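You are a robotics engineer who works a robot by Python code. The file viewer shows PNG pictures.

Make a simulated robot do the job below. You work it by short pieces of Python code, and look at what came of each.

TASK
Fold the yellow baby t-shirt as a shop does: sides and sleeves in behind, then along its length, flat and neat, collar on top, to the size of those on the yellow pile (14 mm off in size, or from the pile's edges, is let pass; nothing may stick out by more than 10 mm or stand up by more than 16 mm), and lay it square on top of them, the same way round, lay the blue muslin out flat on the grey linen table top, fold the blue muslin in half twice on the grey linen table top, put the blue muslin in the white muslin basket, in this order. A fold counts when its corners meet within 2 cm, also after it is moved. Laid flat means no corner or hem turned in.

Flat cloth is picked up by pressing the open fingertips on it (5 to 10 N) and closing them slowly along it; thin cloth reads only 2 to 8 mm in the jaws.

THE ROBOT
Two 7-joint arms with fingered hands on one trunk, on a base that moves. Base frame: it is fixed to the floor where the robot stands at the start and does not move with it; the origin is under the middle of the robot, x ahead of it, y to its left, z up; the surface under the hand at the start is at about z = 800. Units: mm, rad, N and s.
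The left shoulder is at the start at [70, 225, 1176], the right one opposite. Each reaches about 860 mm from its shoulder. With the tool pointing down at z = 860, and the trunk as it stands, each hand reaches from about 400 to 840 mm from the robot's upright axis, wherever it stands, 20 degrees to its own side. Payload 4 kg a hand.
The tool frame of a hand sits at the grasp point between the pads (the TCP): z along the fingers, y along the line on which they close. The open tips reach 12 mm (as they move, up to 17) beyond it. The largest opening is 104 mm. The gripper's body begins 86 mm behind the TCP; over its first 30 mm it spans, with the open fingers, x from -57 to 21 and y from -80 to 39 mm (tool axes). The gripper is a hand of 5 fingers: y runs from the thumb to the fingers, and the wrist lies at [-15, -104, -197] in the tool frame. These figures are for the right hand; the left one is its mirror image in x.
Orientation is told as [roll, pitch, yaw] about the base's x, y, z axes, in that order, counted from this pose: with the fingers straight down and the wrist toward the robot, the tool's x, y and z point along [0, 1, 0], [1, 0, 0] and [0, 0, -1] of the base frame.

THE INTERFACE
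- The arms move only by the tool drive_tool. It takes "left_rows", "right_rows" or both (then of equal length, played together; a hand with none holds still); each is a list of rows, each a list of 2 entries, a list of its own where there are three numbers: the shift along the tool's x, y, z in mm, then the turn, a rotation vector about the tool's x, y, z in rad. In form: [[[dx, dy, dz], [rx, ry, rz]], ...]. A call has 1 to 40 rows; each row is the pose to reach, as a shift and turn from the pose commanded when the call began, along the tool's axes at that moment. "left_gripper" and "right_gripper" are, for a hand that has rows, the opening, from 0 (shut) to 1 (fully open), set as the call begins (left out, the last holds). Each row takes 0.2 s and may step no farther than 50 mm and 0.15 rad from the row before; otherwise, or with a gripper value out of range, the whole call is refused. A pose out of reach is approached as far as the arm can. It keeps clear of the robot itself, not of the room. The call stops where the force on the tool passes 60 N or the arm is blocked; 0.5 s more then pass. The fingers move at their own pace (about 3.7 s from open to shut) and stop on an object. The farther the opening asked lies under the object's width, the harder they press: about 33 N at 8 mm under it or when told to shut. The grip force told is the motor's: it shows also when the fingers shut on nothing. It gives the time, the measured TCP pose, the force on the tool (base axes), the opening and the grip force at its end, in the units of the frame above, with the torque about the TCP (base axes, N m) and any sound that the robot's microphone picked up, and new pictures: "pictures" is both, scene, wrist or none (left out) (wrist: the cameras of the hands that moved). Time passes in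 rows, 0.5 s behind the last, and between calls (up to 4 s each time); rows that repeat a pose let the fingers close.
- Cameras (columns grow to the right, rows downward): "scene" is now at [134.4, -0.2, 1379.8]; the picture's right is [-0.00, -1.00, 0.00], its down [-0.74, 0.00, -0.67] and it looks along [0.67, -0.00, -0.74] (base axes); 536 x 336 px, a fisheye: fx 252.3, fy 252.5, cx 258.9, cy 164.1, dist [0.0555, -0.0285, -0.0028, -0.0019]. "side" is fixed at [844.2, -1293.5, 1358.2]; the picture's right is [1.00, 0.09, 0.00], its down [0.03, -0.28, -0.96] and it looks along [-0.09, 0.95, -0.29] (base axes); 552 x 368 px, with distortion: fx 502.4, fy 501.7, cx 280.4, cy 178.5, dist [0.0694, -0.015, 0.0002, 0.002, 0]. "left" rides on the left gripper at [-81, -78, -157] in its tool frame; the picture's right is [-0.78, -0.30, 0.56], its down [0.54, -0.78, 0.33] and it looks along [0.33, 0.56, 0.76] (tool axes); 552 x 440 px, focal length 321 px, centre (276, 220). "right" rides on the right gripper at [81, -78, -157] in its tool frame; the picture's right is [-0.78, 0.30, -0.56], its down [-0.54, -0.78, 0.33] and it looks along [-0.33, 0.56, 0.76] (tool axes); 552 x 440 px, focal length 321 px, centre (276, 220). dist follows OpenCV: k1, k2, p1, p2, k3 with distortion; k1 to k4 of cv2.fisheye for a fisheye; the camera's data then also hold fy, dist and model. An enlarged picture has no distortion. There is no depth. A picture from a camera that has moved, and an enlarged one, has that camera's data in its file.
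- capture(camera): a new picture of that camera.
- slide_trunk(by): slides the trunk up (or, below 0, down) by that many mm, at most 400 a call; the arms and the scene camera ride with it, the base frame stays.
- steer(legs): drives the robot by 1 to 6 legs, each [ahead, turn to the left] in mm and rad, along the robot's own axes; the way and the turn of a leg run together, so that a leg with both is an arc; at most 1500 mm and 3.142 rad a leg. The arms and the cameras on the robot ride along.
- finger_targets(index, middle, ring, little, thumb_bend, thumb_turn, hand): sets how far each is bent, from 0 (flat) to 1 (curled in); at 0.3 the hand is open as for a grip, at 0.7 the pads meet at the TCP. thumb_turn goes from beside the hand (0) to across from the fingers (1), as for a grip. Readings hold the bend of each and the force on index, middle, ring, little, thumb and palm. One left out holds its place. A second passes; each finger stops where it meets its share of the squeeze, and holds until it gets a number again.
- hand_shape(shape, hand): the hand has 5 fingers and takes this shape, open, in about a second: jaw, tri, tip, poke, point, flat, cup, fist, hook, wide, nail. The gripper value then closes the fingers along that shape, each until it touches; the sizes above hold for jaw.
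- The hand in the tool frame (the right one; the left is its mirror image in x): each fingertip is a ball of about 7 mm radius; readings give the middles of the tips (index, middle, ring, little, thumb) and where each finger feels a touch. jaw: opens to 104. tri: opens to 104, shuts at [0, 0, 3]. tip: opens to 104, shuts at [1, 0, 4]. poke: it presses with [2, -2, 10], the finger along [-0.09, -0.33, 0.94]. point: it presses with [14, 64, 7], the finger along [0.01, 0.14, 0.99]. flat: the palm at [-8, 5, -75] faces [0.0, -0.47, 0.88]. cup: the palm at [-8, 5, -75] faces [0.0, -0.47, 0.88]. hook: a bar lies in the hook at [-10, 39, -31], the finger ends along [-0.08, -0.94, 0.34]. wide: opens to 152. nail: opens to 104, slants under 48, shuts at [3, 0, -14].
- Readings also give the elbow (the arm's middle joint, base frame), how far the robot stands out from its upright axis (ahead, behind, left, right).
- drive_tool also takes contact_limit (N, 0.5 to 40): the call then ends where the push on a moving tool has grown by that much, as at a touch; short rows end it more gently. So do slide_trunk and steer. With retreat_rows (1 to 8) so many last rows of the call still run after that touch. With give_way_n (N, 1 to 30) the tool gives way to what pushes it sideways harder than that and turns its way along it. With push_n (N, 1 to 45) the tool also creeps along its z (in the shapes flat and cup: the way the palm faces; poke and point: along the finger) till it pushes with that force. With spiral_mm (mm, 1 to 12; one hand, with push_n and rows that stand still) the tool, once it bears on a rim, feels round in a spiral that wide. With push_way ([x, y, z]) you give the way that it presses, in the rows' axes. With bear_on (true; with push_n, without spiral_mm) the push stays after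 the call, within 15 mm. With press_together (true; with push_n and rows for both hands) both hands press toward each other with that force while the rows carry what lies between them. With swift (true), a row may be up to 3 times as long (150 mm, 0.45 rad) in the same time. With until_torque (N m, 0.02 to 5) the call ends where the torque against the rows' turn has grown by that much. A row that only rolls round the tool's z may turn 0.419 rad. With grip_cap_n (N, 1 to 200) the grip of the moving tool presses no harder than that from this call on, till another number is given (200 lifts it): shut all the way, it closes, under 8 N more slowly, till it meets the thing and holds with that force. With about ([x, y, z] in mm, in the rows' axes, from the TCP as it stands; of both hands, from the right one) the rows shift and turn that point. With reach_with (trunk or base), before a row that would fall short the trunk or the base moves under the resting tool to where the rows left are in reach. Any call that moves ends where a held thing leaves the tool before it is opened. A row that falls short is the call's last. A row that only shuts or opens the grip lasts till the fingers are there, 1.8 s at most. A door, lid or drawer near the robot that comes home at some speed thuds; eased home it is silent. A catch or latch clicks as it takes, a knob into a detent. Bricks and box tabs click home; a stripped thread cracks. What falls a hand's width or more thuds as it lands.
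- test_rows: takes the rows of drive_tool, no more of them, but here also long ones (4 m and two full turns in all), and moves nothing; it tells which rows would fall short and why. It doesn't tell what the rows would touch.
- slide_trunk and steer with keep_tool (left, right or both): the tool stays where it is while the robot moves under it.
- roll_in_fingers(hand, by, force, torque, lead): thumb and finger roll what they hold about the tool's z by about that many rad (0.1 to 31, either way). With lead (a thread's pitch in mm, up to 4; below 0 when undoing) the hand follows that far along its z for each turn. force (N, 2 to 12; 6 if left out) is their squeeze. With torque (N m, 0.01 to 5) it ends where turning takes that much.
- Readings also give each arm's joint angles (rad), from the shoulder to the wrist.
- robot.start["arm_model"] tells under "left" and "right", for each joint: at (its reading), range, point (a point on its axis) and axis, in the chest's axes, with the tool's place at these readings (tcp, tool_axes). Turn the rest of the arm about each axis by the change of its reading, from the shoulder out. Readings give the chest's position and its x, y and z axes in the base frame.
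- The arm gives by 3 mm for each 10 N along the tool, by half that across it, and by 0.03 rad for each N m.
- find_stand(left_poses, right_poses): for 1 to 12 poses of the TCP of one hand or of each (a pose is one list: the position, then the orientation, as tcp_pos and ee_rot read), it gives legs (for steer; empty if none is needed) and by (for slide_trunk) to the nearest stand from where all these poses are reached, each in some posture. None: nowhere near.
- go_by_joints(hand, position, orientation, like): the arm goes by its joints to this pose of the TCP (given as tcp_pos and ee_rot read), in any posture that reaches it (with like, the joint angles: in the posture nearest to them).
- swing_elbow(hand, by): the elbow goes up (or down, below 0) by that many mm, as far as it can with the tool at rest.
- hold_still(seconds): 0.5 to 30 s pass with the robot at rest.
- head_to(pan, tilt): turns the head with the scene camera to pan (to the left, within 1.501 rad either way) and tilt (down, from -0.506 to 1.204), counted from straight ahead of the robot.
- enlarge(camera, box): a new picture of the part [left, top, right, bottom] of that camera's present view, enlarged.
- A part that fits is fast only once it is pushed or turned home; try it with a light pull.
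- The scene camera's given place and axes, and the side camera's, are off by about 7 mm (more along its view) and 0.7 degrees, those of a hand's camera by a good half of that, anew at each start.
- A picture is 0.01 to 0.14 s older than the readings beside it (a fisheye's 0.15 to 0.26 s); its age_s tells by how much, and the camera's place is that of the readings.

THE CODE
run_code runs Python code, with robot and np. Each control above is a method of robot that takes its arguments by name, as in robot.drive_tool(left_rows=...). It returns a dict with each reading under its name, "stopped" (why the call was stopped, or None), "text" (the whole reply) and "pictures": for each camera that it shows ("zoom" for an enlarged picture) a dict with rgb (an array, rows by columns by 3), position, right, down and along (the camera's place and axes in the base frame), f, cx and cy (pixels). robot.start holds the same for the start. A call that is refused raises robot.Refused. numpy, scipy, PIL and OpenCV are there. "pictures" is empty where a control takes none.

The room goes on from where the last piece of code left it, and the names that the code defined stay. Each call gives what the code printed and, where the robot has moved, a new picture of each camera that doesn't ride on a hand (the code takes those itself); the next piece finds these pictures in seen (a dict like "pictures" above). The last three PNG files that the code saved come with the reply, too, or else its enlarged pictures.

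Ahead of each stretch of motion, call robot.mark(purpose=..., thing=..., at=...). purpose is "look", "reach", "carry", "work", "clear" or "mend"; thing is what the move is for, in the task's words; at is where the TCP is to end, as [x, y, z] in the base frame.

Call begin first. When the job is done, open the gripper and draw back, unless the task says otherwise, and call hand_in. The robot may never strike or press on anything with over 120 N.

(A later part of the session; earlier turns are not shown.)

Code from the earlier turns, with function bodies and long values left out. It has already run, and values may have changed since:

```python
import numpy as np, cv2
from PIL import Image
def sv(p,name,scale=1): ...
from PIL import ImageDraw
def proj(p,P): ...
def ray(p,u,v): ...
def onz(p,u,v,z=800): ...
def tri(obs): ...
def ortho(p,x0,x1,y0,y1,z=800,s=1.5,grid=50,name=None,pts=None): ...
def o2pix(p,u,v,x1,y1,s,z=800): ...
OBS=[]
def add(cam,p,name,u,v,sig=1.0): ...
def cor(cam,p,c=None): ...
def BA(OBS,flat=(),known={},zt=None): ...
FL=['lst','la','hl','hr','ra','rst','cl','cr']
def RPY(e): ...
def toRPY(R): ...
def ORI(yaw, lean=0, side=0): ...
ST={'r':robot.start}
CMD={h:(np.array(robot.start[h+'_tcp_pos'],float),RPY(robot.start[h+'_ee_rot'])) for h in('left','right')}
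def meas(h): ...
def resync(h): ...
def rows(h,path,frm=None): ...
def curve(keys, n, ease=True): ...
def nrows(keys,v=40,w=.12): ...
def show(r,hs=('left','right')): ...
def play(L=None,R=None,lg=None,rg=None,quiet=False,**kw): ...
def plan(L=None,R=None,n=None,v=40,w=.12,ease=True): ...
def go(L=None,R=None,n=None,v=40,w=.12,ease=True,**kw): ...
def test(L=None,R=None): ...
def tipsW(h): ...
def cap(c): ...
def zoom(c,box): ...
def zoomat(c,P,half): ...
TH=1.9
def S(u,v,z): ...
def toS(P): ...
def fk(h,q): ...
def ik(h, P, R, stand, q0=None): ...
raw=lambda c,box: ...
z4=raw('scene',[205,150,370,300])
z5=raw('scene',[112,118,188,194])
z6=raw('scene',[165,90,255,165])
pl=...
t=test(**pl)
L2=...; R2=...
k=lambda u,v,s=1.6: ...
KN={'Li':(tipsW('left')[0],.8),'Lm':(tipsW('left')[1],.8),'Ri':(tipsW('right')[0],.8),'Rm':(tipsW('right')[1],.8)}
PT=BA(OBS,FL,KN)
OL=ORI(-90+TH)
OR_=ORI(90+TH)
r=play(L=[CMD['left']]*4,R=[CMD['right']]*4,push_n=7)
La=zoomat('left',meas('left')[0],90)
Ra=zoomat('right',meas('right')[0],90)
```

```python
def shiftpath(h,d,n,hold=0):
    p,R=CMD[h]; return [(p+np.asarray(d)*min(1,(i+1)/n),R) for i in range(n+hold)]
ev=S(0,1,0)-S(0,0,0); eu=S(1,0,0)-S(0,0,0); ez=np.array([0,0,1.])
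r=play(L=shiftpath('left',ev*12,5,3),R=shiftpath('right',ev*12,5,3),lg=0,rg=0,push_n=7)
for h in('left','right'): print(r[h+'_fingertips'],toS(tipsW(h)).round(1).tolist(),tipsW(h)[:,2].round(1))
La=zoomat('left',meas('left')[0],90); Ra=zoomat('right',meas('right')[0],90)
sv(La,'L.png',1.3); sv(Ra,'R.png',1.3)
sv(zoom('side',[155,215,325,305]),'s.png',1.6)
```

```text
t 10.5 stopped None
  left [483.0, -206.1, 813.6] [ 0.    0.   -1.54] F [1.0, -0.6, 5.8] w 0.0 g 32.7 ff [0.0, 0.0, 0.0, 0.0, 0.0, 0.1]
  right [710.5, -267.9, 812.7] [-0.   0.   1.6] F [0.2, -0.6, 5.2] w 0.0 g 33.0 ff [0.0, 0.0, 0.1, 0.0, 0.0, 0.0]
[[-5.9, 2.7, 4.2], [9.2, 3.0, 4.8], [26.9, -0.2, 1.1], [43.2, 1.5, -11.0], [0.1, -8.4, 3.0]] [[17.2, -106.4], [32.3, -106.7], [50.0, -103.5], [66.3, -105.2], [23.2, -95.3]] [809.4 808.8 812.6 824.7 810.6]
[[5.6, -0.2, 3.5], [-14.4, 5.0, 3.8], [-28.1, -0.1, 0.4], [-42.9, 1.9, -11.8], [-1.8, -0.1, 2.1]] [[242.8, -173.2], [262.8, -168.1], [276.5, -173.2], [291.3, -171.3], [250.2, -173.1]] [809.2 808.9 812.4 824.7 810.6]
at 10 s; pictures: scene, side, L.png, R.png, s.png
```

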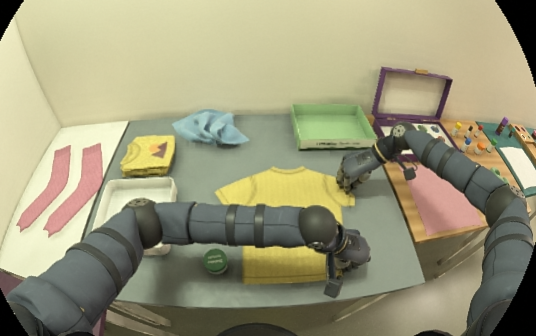

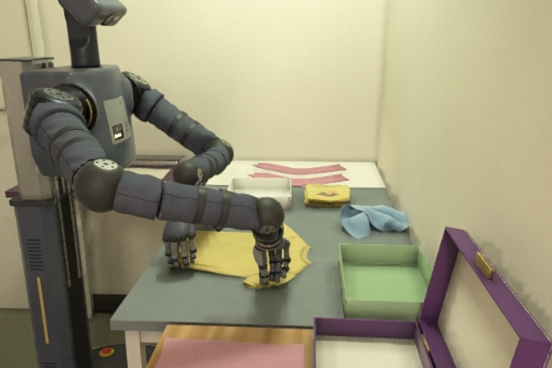

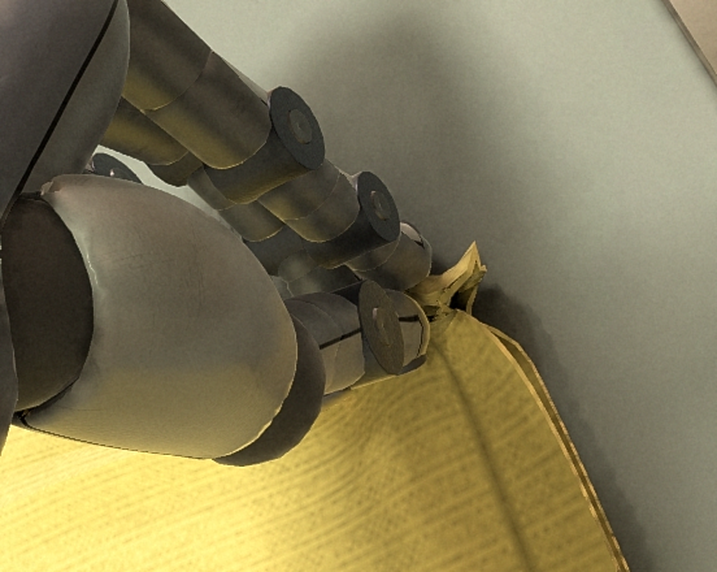

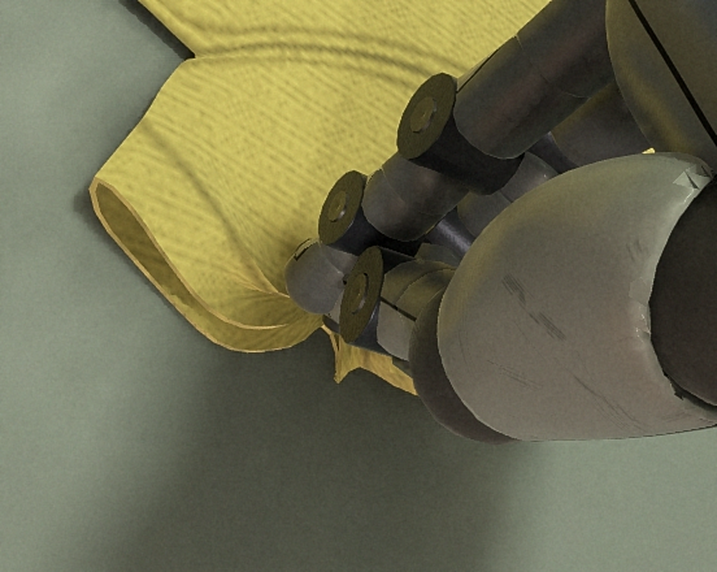

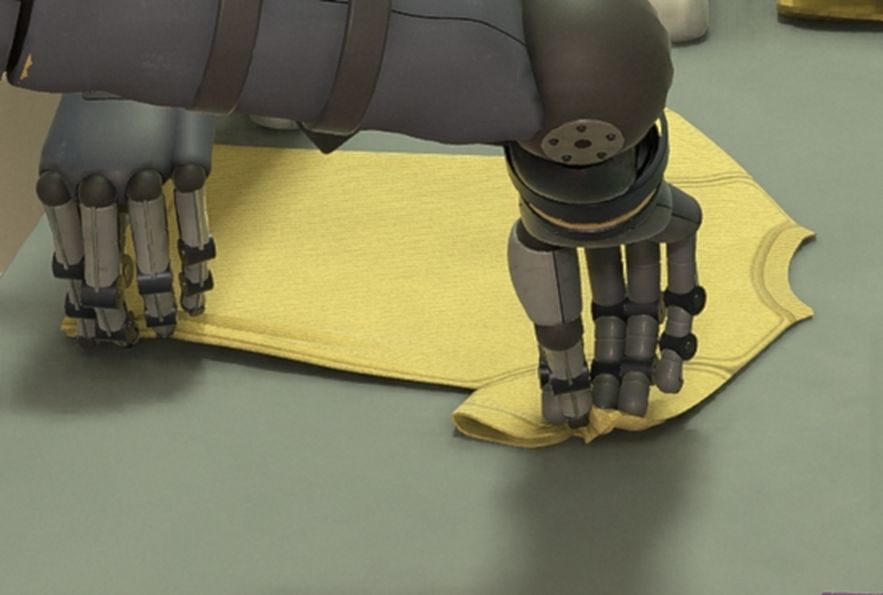

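```python
def orthoS(p,u0,u1,v0,v1,z=801,s=2,grid=25,name=None,pts=None):
    H=int((u1-u0)*s); W=int((v1-v0)*s)
    U,V=np.meshgrid(u1-(np.arange(H)+.5)/s,v1-(np.arange(W)+.5)/s,indexing='ij')
    P=S(0,0,z)+U[...,None]*eu+V[...,None]*ev
    uv=proj(p,P).astype(np.float32); im=cv2.remap(np.ascontiguousarray(p['rgb']),uv[...,0],uv[...,1],cv2.INTER_CUBIC)
    I=Image.fromarray(im); D=ImageDraw.Draw(I,'RGBA')
    if grid:
        for x in np.arange(np.ceil(u0/grid)*grid,u1+1,grid):
            D.line([(0,(u1-x)*s),(W,(u1-x)*s)],fill=(255,0,0,60)); D.text((2,(u1-x)*s),'%d'%x,fill=(255,255,255,255))
        for y in np.arange(np.ceil(v0/grid)*grid,v1+1,grid):
            D.line([((v1-y)*s,0),((v1-y)*s,H)],fill=(255,0,0,60)); D.text(((v1-y)*s+2,H-12),'%d'%y,fill=(255,255,255,255))
    if name: I.save(name)
    return im
robot.mark(purpose='work',thing='yellow baby t-shirt',at=S(24,-90,832).tolist())
r=go(L=[(S(24,-99,823),OL),(S(25,-90,832),ORI(-90+TH,-8))],R=[(S(250,-166,840),OR_),(S(250,-143,872),ORI(90+TH,8))],n=6)
La=zoomat('left',meas('left')[0],120); Ra=zoomat('right',meas('right')[0],150)
Image.fromarray(np.hstack([La['rgb'],Ra['rgb']])).save('LR.png')
sv(zoom('side',[155,205,325,305]),'s.png',1.6)
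orthoS(zoom('scene',[205,150,370,300]),-30,380,-240,240,name='o.png')
```

```text
t 12.0 stopped None
  left [485.7, -191.2, 830.5] [-0.   -0.14 -1.54] F [1.1, -0.3, 0.4] w 0.0 g 33.1 ff [0.1, 0.0, 0.1, 0.1, 0.0, 0.0]
  right [712.1, -238.3, 870.4] [0.   0.14 1.61] F [-0.7, 0.0, -0.3] w 0.0 g 33.5 ff [0.0, 0.1, 0.0, 0.0, 0.0, 0.1]
at 12 s; pictures: scene, side, LR.png, s.png, o.png
```

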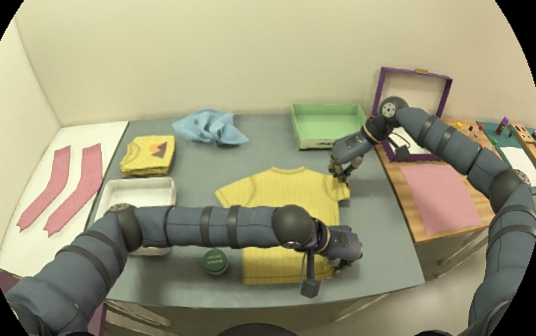

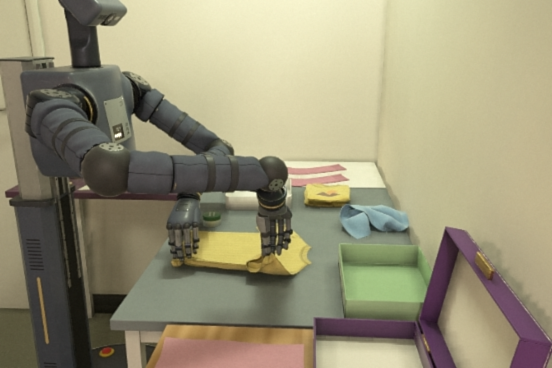

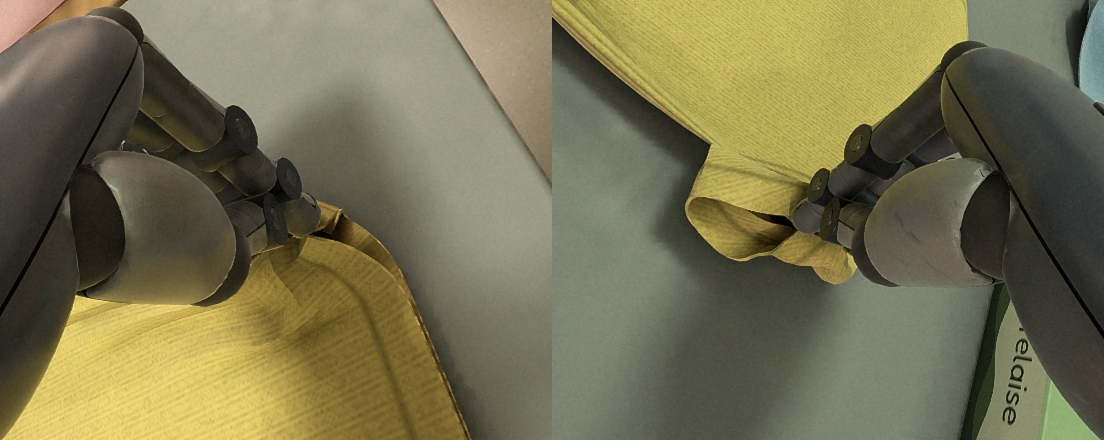

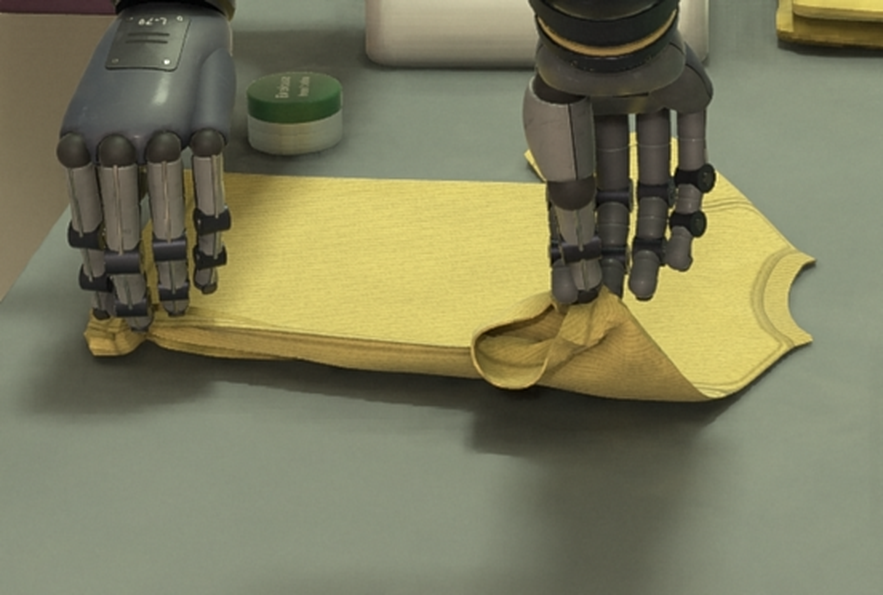

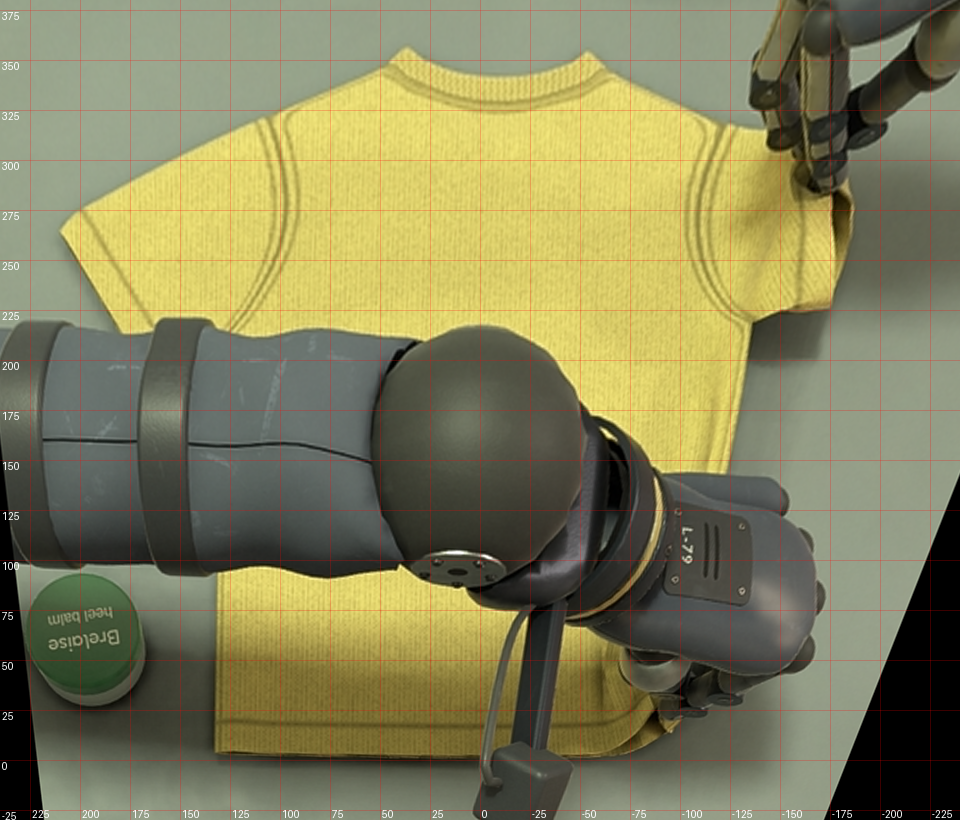

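```python
for n,uv in dict(lst=(65,269),lsl=(143,379),la=(213,354),hl=(212,777),hr=(846,750),ra=(725,336),rsl=(802,358),rst=(842,244),cl=(362,131),cr=(513,127)).items(): add('scene',z4,n,*k(*uv,1.8),1.0)
PT=BA(OBS,FL,KN,zt=801.5)
for n in ['hl','hr','la','ra','cl','cr']: print(n,PT[n].round(1),toS(PT[n]).round(1),toS(onz(cor('scene',z4),*[o for o in OBS if o[1] is z4 and o[2]==n][0][3:5],801.5)).round(1))
pl=plan(L=[(S(26,-72,838),ORI(-90+TH,-24)),(S(26,-52,827),ORI(-90+TH,-36))],R=[(S(250,-85,893),ORI(90+TH,22)),(S(250,-25,872),ORI(90+TH,36)),(S(250,10,831),ORI(90+TH,45))],n=11)
t=test(**pl)
if 'every row' in t['text']:
    robot.mark(purpose='work',thing='yellow baby t-shirt',at=S(250,10,831).tolist())
    r=play(**pl); print(r['left_elbow'],r['right_elbow'])
    La=cap('left'); Ra=cap('right')
    Image.fromarray(np.hstack([La['rgb'],Ra['rgb']])).save('LR.png')
    sv(zoom('side',[155,195,325,305]),'s.png',1.6)
    orthoS(zoom('scene',[205,150,370,300]),-30,380,-240,240,name='o.png')
```

```text
scene [ 1.6 -1.8 -4.6] [0.14 0.62 0.13]
side [-0.8 -0.9 -2.5] [ 0.08 -0.04 -0.19]
left [ 0.4 -0.7 -9.2] [-0.06  0.15 -0.04]
right [ 0.   1.1 -0.8] [-0.29 -0.5   0.13]
z 801.3461965243904 cost 20.32093361051021
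hl [452.   31.5 801.9] [  0.  134.8] [  0.3 134.9]
hr [ 460.7 -237.3  800.1] [  -0.2 -134.2] [-1.000e-01 -1.334e+02]
la [656.1  39.4 800.9] [204.2 135.9] [203.8 135.4]
ra [ 665.1 -232.4  801.1] [ 204.2 -136.1] [ 204.4 -135.6]
cl [810.9 -45.9 801.3] [356.1  45.5] [355.8  46.3]
cr [ 814.4 -137.   800.9] [356.6 -45.7] [355.6 -45.5]
every row is in reach
left fingertips at the last pose, as now bent (base frame): [[479.0, -153.0, 823.0], [498.0, -160.0, 823.0], [513.0, -152.0, 826.0], [528.0, -146.0, 836.0], [487.0, -155.0, 825.0]]
right fingertips at the last pose, as now bent (base frame): [[700.0, -88.0, 828.0], [718.0, -83.0, 820.0], [734.0, -84.0, 830.0], [748.0, -74.0, 837.0], [708.0, -84.0, 827.0]]
t 15.1 stopped None
  left [485.6, -153.0, 825.9] [-0.   -0.63 -1.54] F [-0.6, 0.3, 1.2] w 0.0 g 33.3 ff [0.0, 0.0, 0.0, 0.0, 0.0, 0.0]
  right [706.0, -85.4, 829.8] [-0.    0.78  1.61] F [2.4, -0.5, 1.0] w 0.0 g 33.1 ff [0.1, 0.1, 0.0, 0.0, 0.0, 0.0]
[457.0, 353.0, 968.0] [559.0, -271.0, 1134.0]
at 18 s; pictures: scene, side, LR.png, s.png, o.png
```

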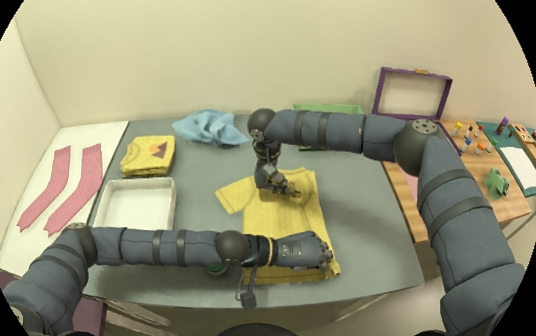

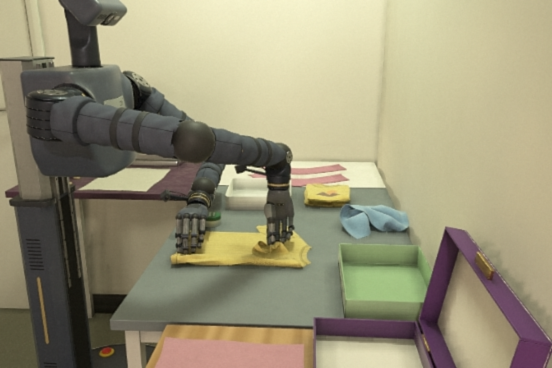

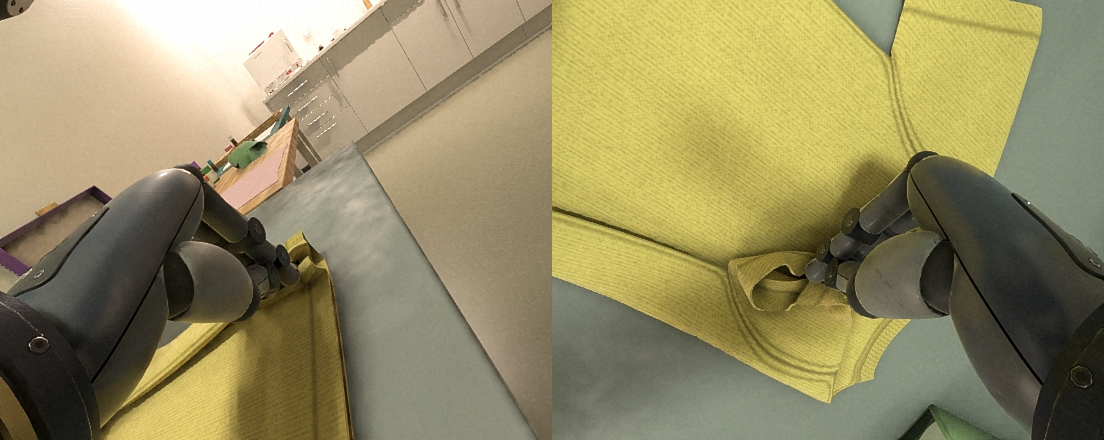

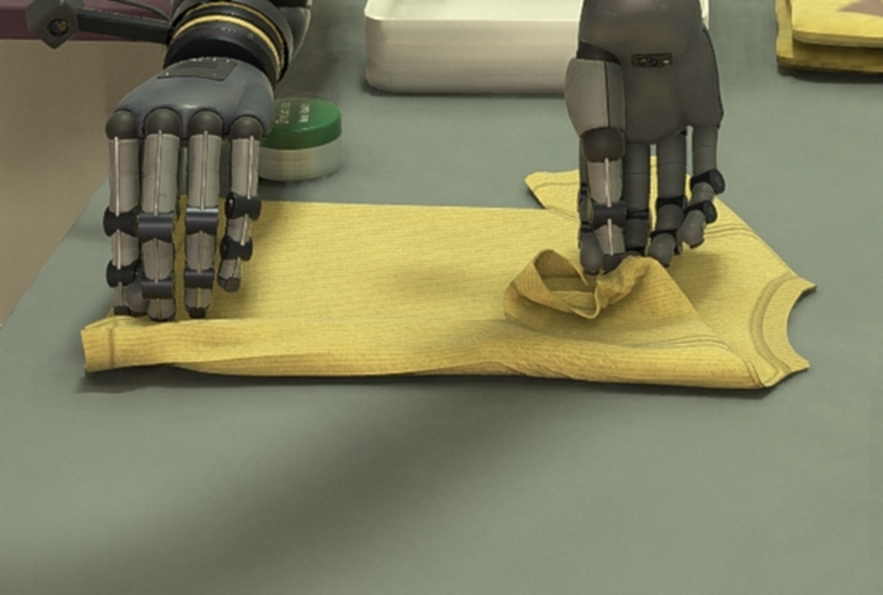

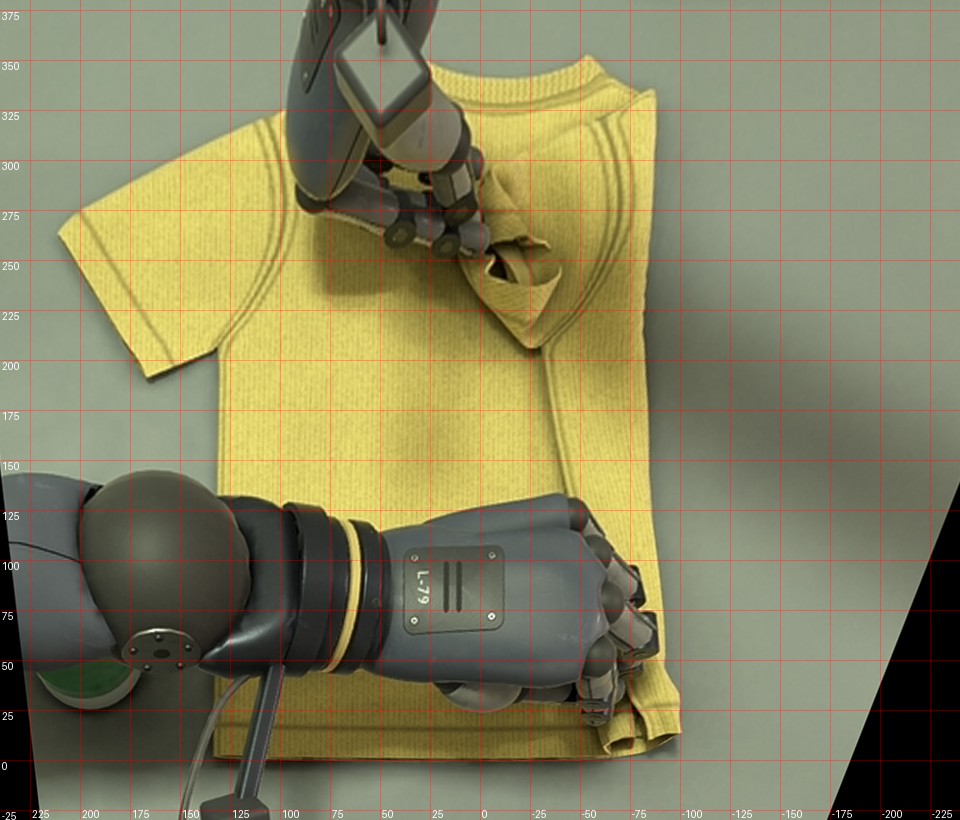

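```python
sv(zoomat('left',S(10,-70,810),55),'L.png',1.5)
sv(zoomat('scene',S(15,-70,810),22),'a.png',1.3)
sv(zoomat('right',S(250,-10,820),90),'R.png',1.5)
```

```text
at 23 s; pictures: L.png, a.png, R.png
```

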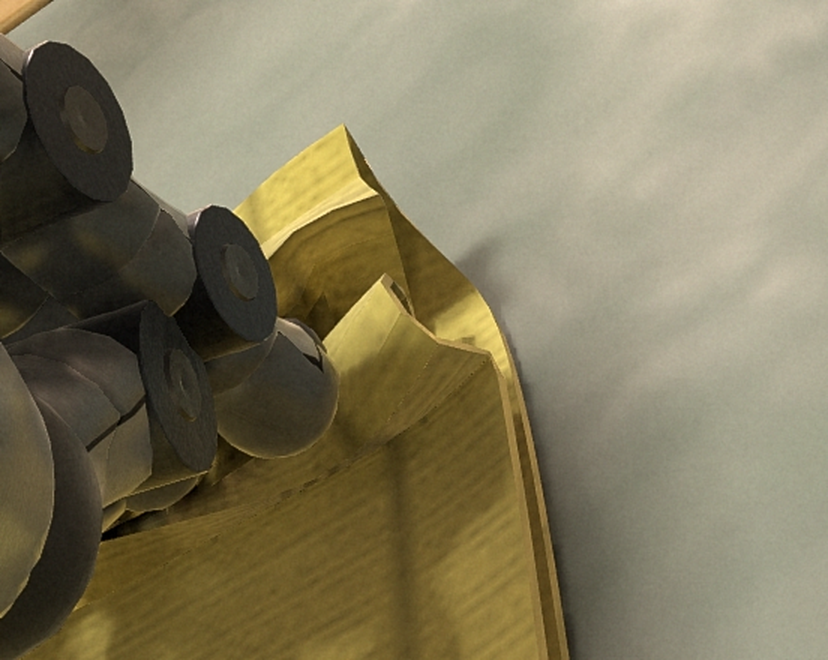

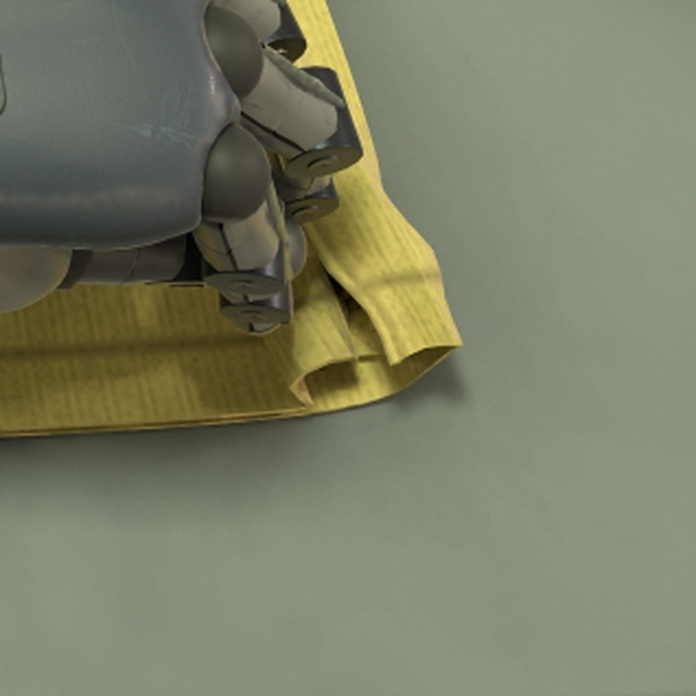

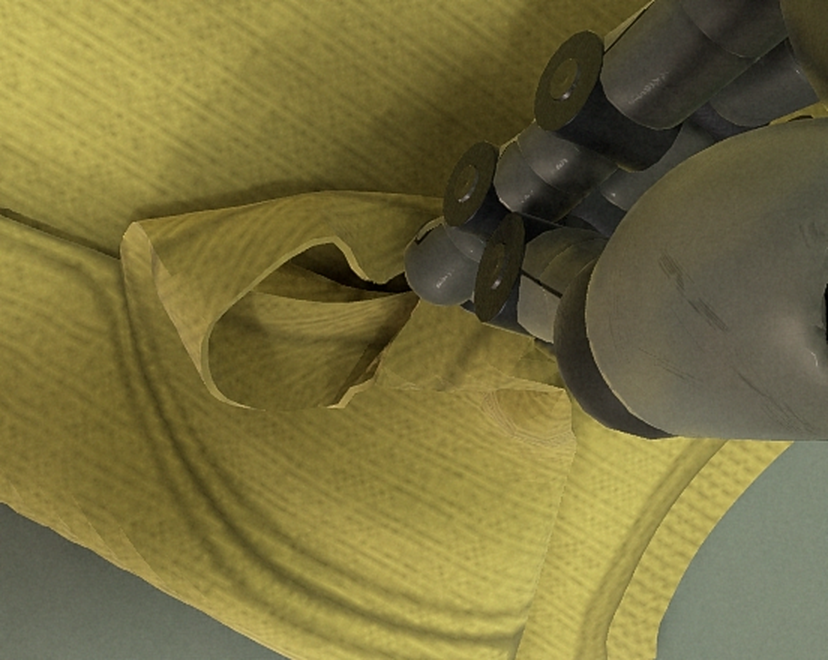

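```python
robot.mark(purpose='work',thing='yellow baby t-shirt',at=S(25,-22,824).tolist())
r=go(L=[(S(25,-22,824),ORI(-90+TH,-36))],R=[(S(250,15,826),ORI(90+TH,45))],n=4)
def views(name='o.png',box=None,side=[155,195,325,305],hands=True):
    global La,Ra,Sa,Da
    if hands:
        La=cap('left'); Ra=cap('right'); Image.fromarray(np.hstack([La['rgb'],Ra['rgb']])).save('LR.png')
    Da=zoom('side',side); sv(Da,'s.png',1.6)
    Sa=zoom('scene',box or [205,150,370,300]); orthoS(Sa,-30,380,-240,240,name=name)
views()
```

```text
t 24.5 stopped None
  left [483.8, -123.0, 822.9] [-0.   -0.62 -1.54] F [-0.6, -0.2, 0.3] w 0.0 g 2.5 ff [0.0, 0.1, 0.0, 0.0, 0.0, 0.0]
  right [705.4, -80.6, 824.8] [-0.    0.78  1.61] F [1.5, 0.5, 1.4] w 0.0 g 32.5 ff [0.0, 0.0, 0.0, 0.0, 0.0, 0.0]
at 25 s; pictures: scene, side, LR.png, s.png, o.png
```

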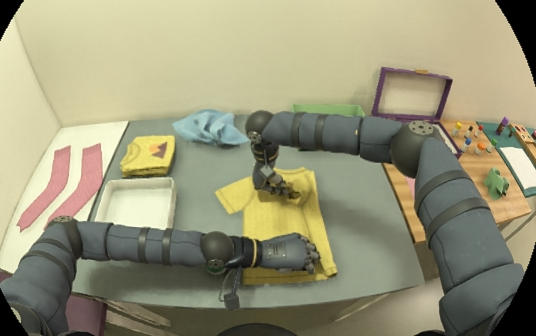

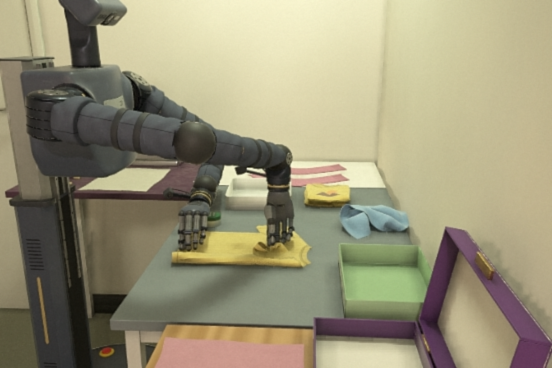

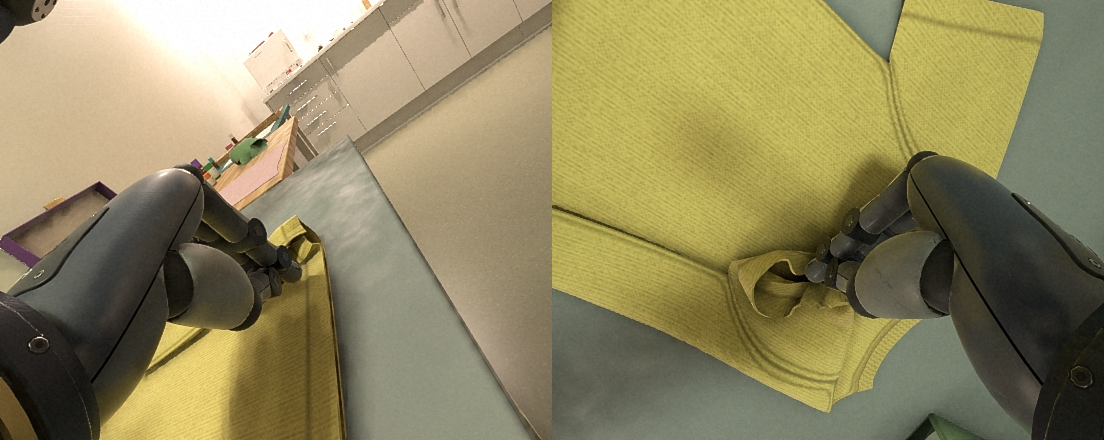

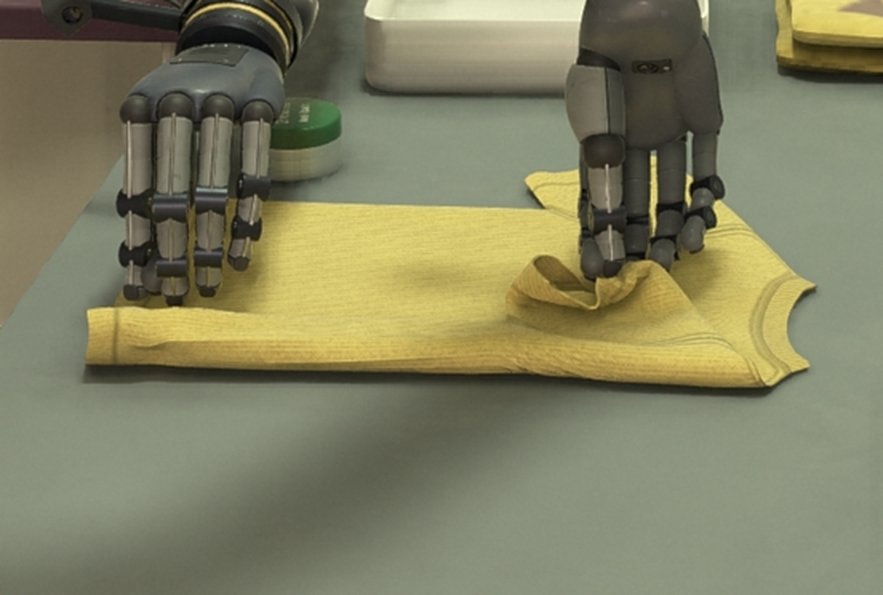

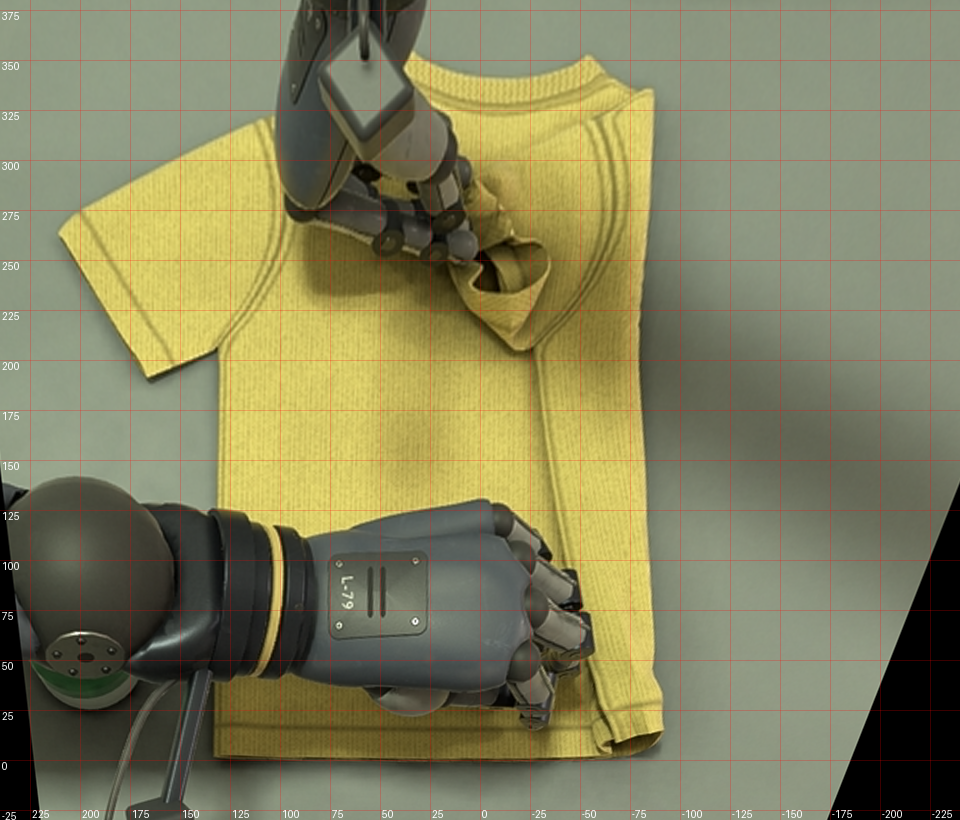

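```python
robot.mark(purpose='clear',thing='yellow baby t-shirt',at=S(250,22,828).tolist())
r=go(R=[(S(250,22,828),ORI(90+TH,40))],n=5,rg=.2)
print(toS(tipsW('right')).round(1).tolist(),tipsW('right')[:,2].round(1))
views()
```

```text
t 26.1 stopped None
  right [705.7, -73.3, 827.1] [0.   0.7  1.61] F [1.9, -0.7, 0.7] w 21.3 g 0.1 ff [0.1, 0.1, 0.0, 0.0, 0.0, 0.0]
[[244.3, 32.4], [260.6, 34.2], [277.7, 35.2], [292.9, 44.6], [249.7, 5.4]] [813.4 811.5 815.4 823.2 836.6]
at 26 s; pictures: scene, side, LR.png, s.png, o.png
```

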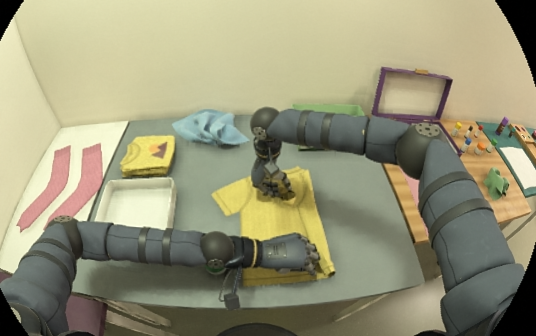

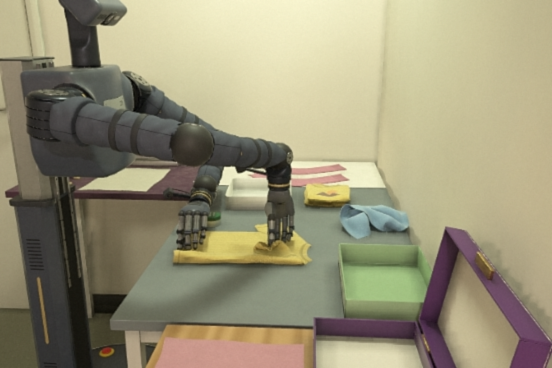

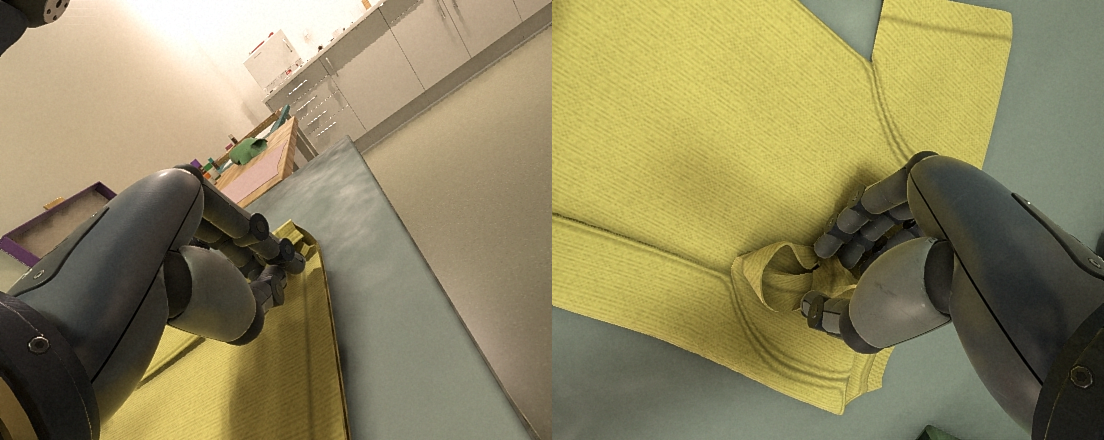

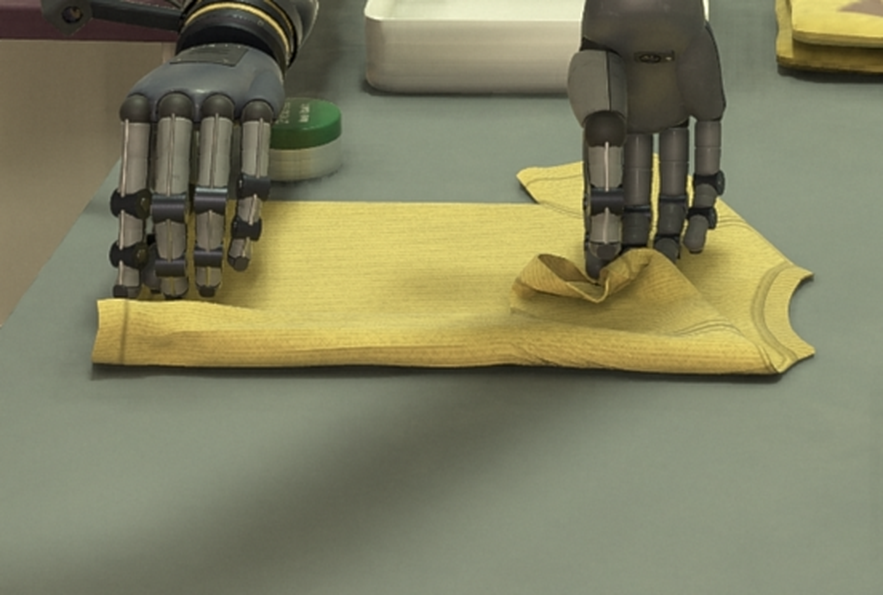

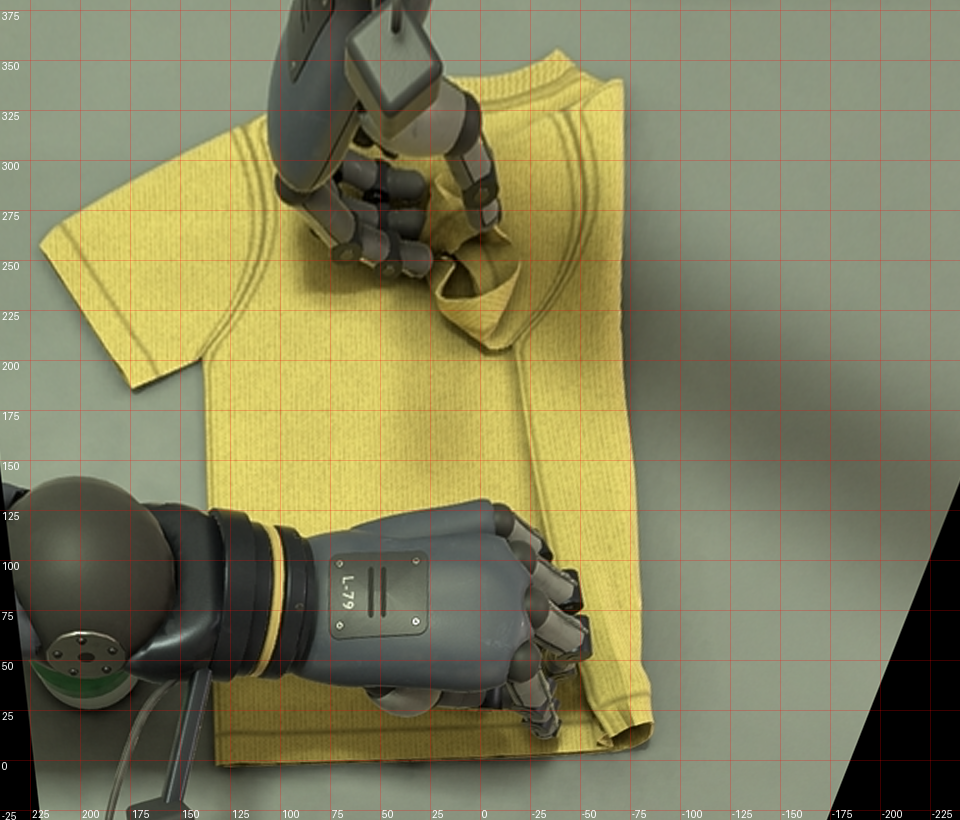

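```python
print(ST['r']['text'])
sv(zoomat('left',meas('left')[0],70),'L.png',1.5)
sv(zoomat('right',S(250,0,820),90),'R.png',1.5)
sv(zoom('side',[245,225,310,270]),'s.png',1.6)
```

```text
time: 26.1
left_tcp_pos: [483.6, -123.2, 823.0]
left_ee_rot: [-0.004, -0.625, -1.538]
left_ft_force: [-0.5, -0.2, 0.3]
left_moment: [-0.03, -0.29, 0.26]
left_gripper_width: 0.7
left_grasp_force: 2.8
left_shape: jaw
left_bend: [0.66, 0.71, 0.71, 0.71, 0.65, 1.0]
left_finger forces: [0.0, 0.1, 0.0, 0.0, 0.1, 0.0]
left_fingertips: [[-12.1, 4.5, 4.6], [10.9, 2.3, 4.4], [27.3, 4.0, 0.5], [43.4, 5.5, -11.9], [1.2, -0.1, -3.0]]
left_joint angles: [0.881, 0.543, -1.672, 1.955, 1.077, -0.131, -0.239]
left_elbow: [459.0, 379.0, 988.0]
right_tcp_pos: [705.7, -73.3, 827.1]
right_ee_rot: [0.005, 0.696, 1.609]
right_ft_force: [1.9, -0.7, 0.7]
right_moment: [0.21, 0.34, -0.08]
right_gripper_width: 21.3
right_grasp_force: 0.1
right_shape: jaw
right_bend: [0.62, 0.61, 0.62, 0.62, 0.61, 1.0]
right_finger forces: [0.1, 0.1, 0.0, 0.0, 0.0, 0.0]
right_fingertips: [[5.7, 17.1, 3.6], [-10.6, 19.6, 3.9], [-27.7, 17.8, 0.2], [-42.9, 20.0, -11.8], [0.4, -18.5, 3.1]]
right_joint angles: [1.436, 0.222, -1.78, 1.264, 1.491, -1.351, -0.534]
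right_elbow: [558.0, -278.0, 1128.0]
right joints allow a turn about the tool's z of: [2.618, -1.047]
trunk travel left (down, up): [-671.0, 269.0]
robot x, y, heading: [164.6, -2.1, 0.0]
stands out: [610.0, 270.0, 440.0, 350.0]
chest position: [164.6, 0.2, 1176.2]
chest axes: [[1.0, 0.0015, -0.0002], [-0.0015, 1.0, 0.0], [0.0002, 0.0, 1.0]]
head pan, tilt: [-0.002, 0.84]
at 26 s; pictures: L.png, R.png, s.png
```

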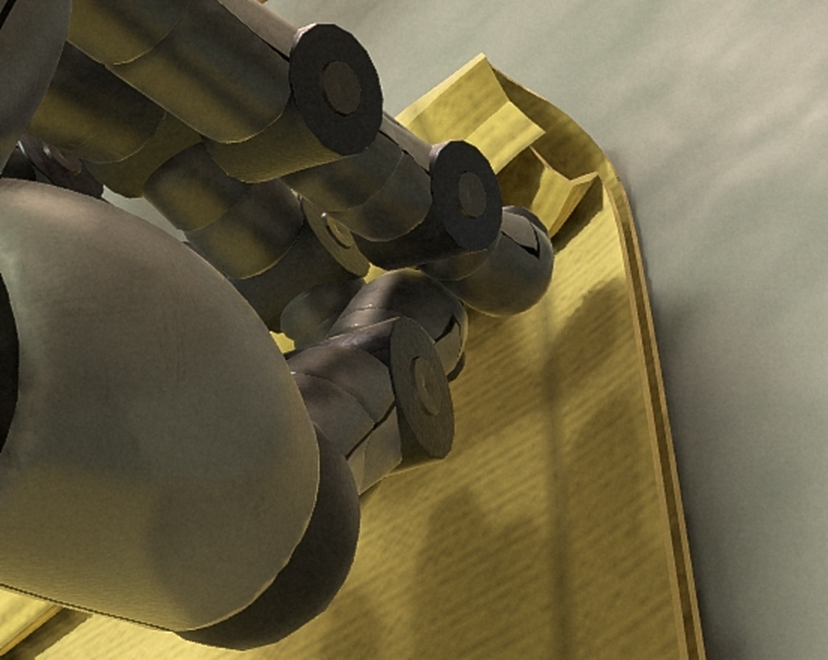

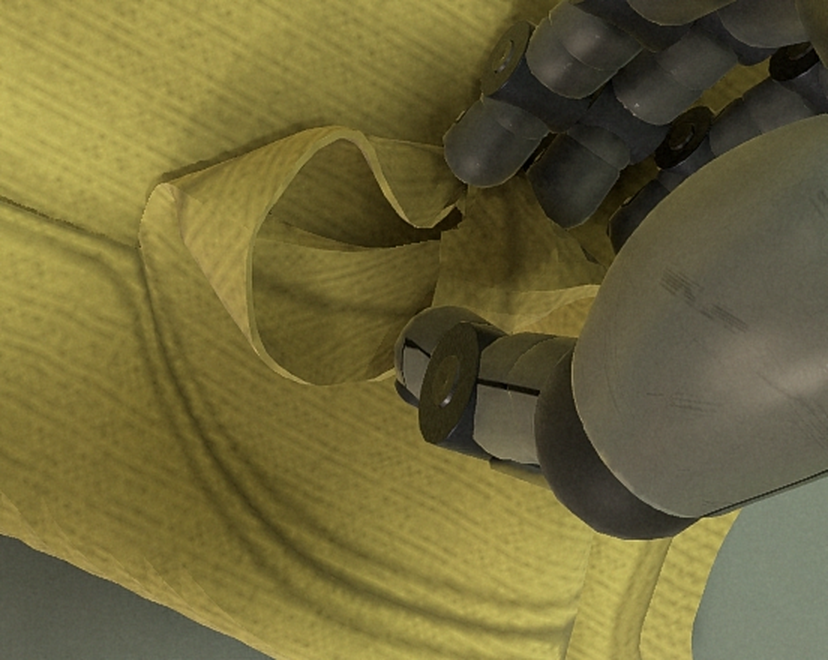

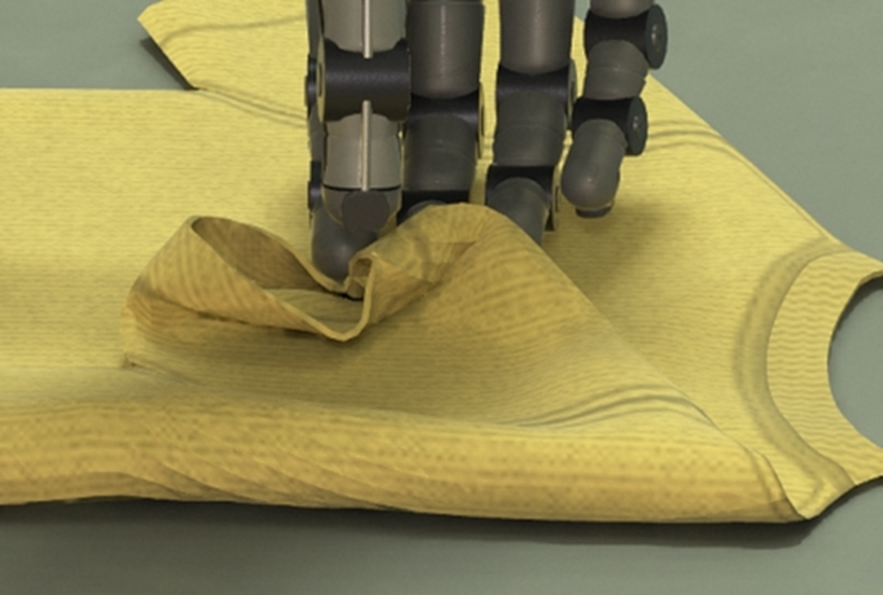

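```python
robot.mark(purpose='clear',thing='yellow baby t-shirt',at=S(250,45,875).tolist())
r=go(L=[(S(25,-12,845),ORI(-90+TH,-30)),(S(25,-15,868),ORI(-90+TH,-18))],R=[(S(250,38,846),ORI(90+TH,36)),(S(248,42,875),ORI(90+TH,25))],n=5,lg=.25)
views()
```

```text
t 27.7 stopped None
  left [483.4, -116.6, 866.7] [ 0.   -0.31 -1.54] F [-0.4, -0.4, -0.5] w 28.3 g 0.0 ff [0.0, 0.0, 0.0, 0.0, 0.0, 0.0]
  right [702.8, -53.8, 873.6] [-0.    0.44  1.61] F [1.2, 0.9, -0.2] w 21.3 g 0.0 ff [0.1, 0.0, 0.0, 0.1, 0.1, 0.0]
at 28 s; pictures: scene, side, LR.png, s.png, o.png
```

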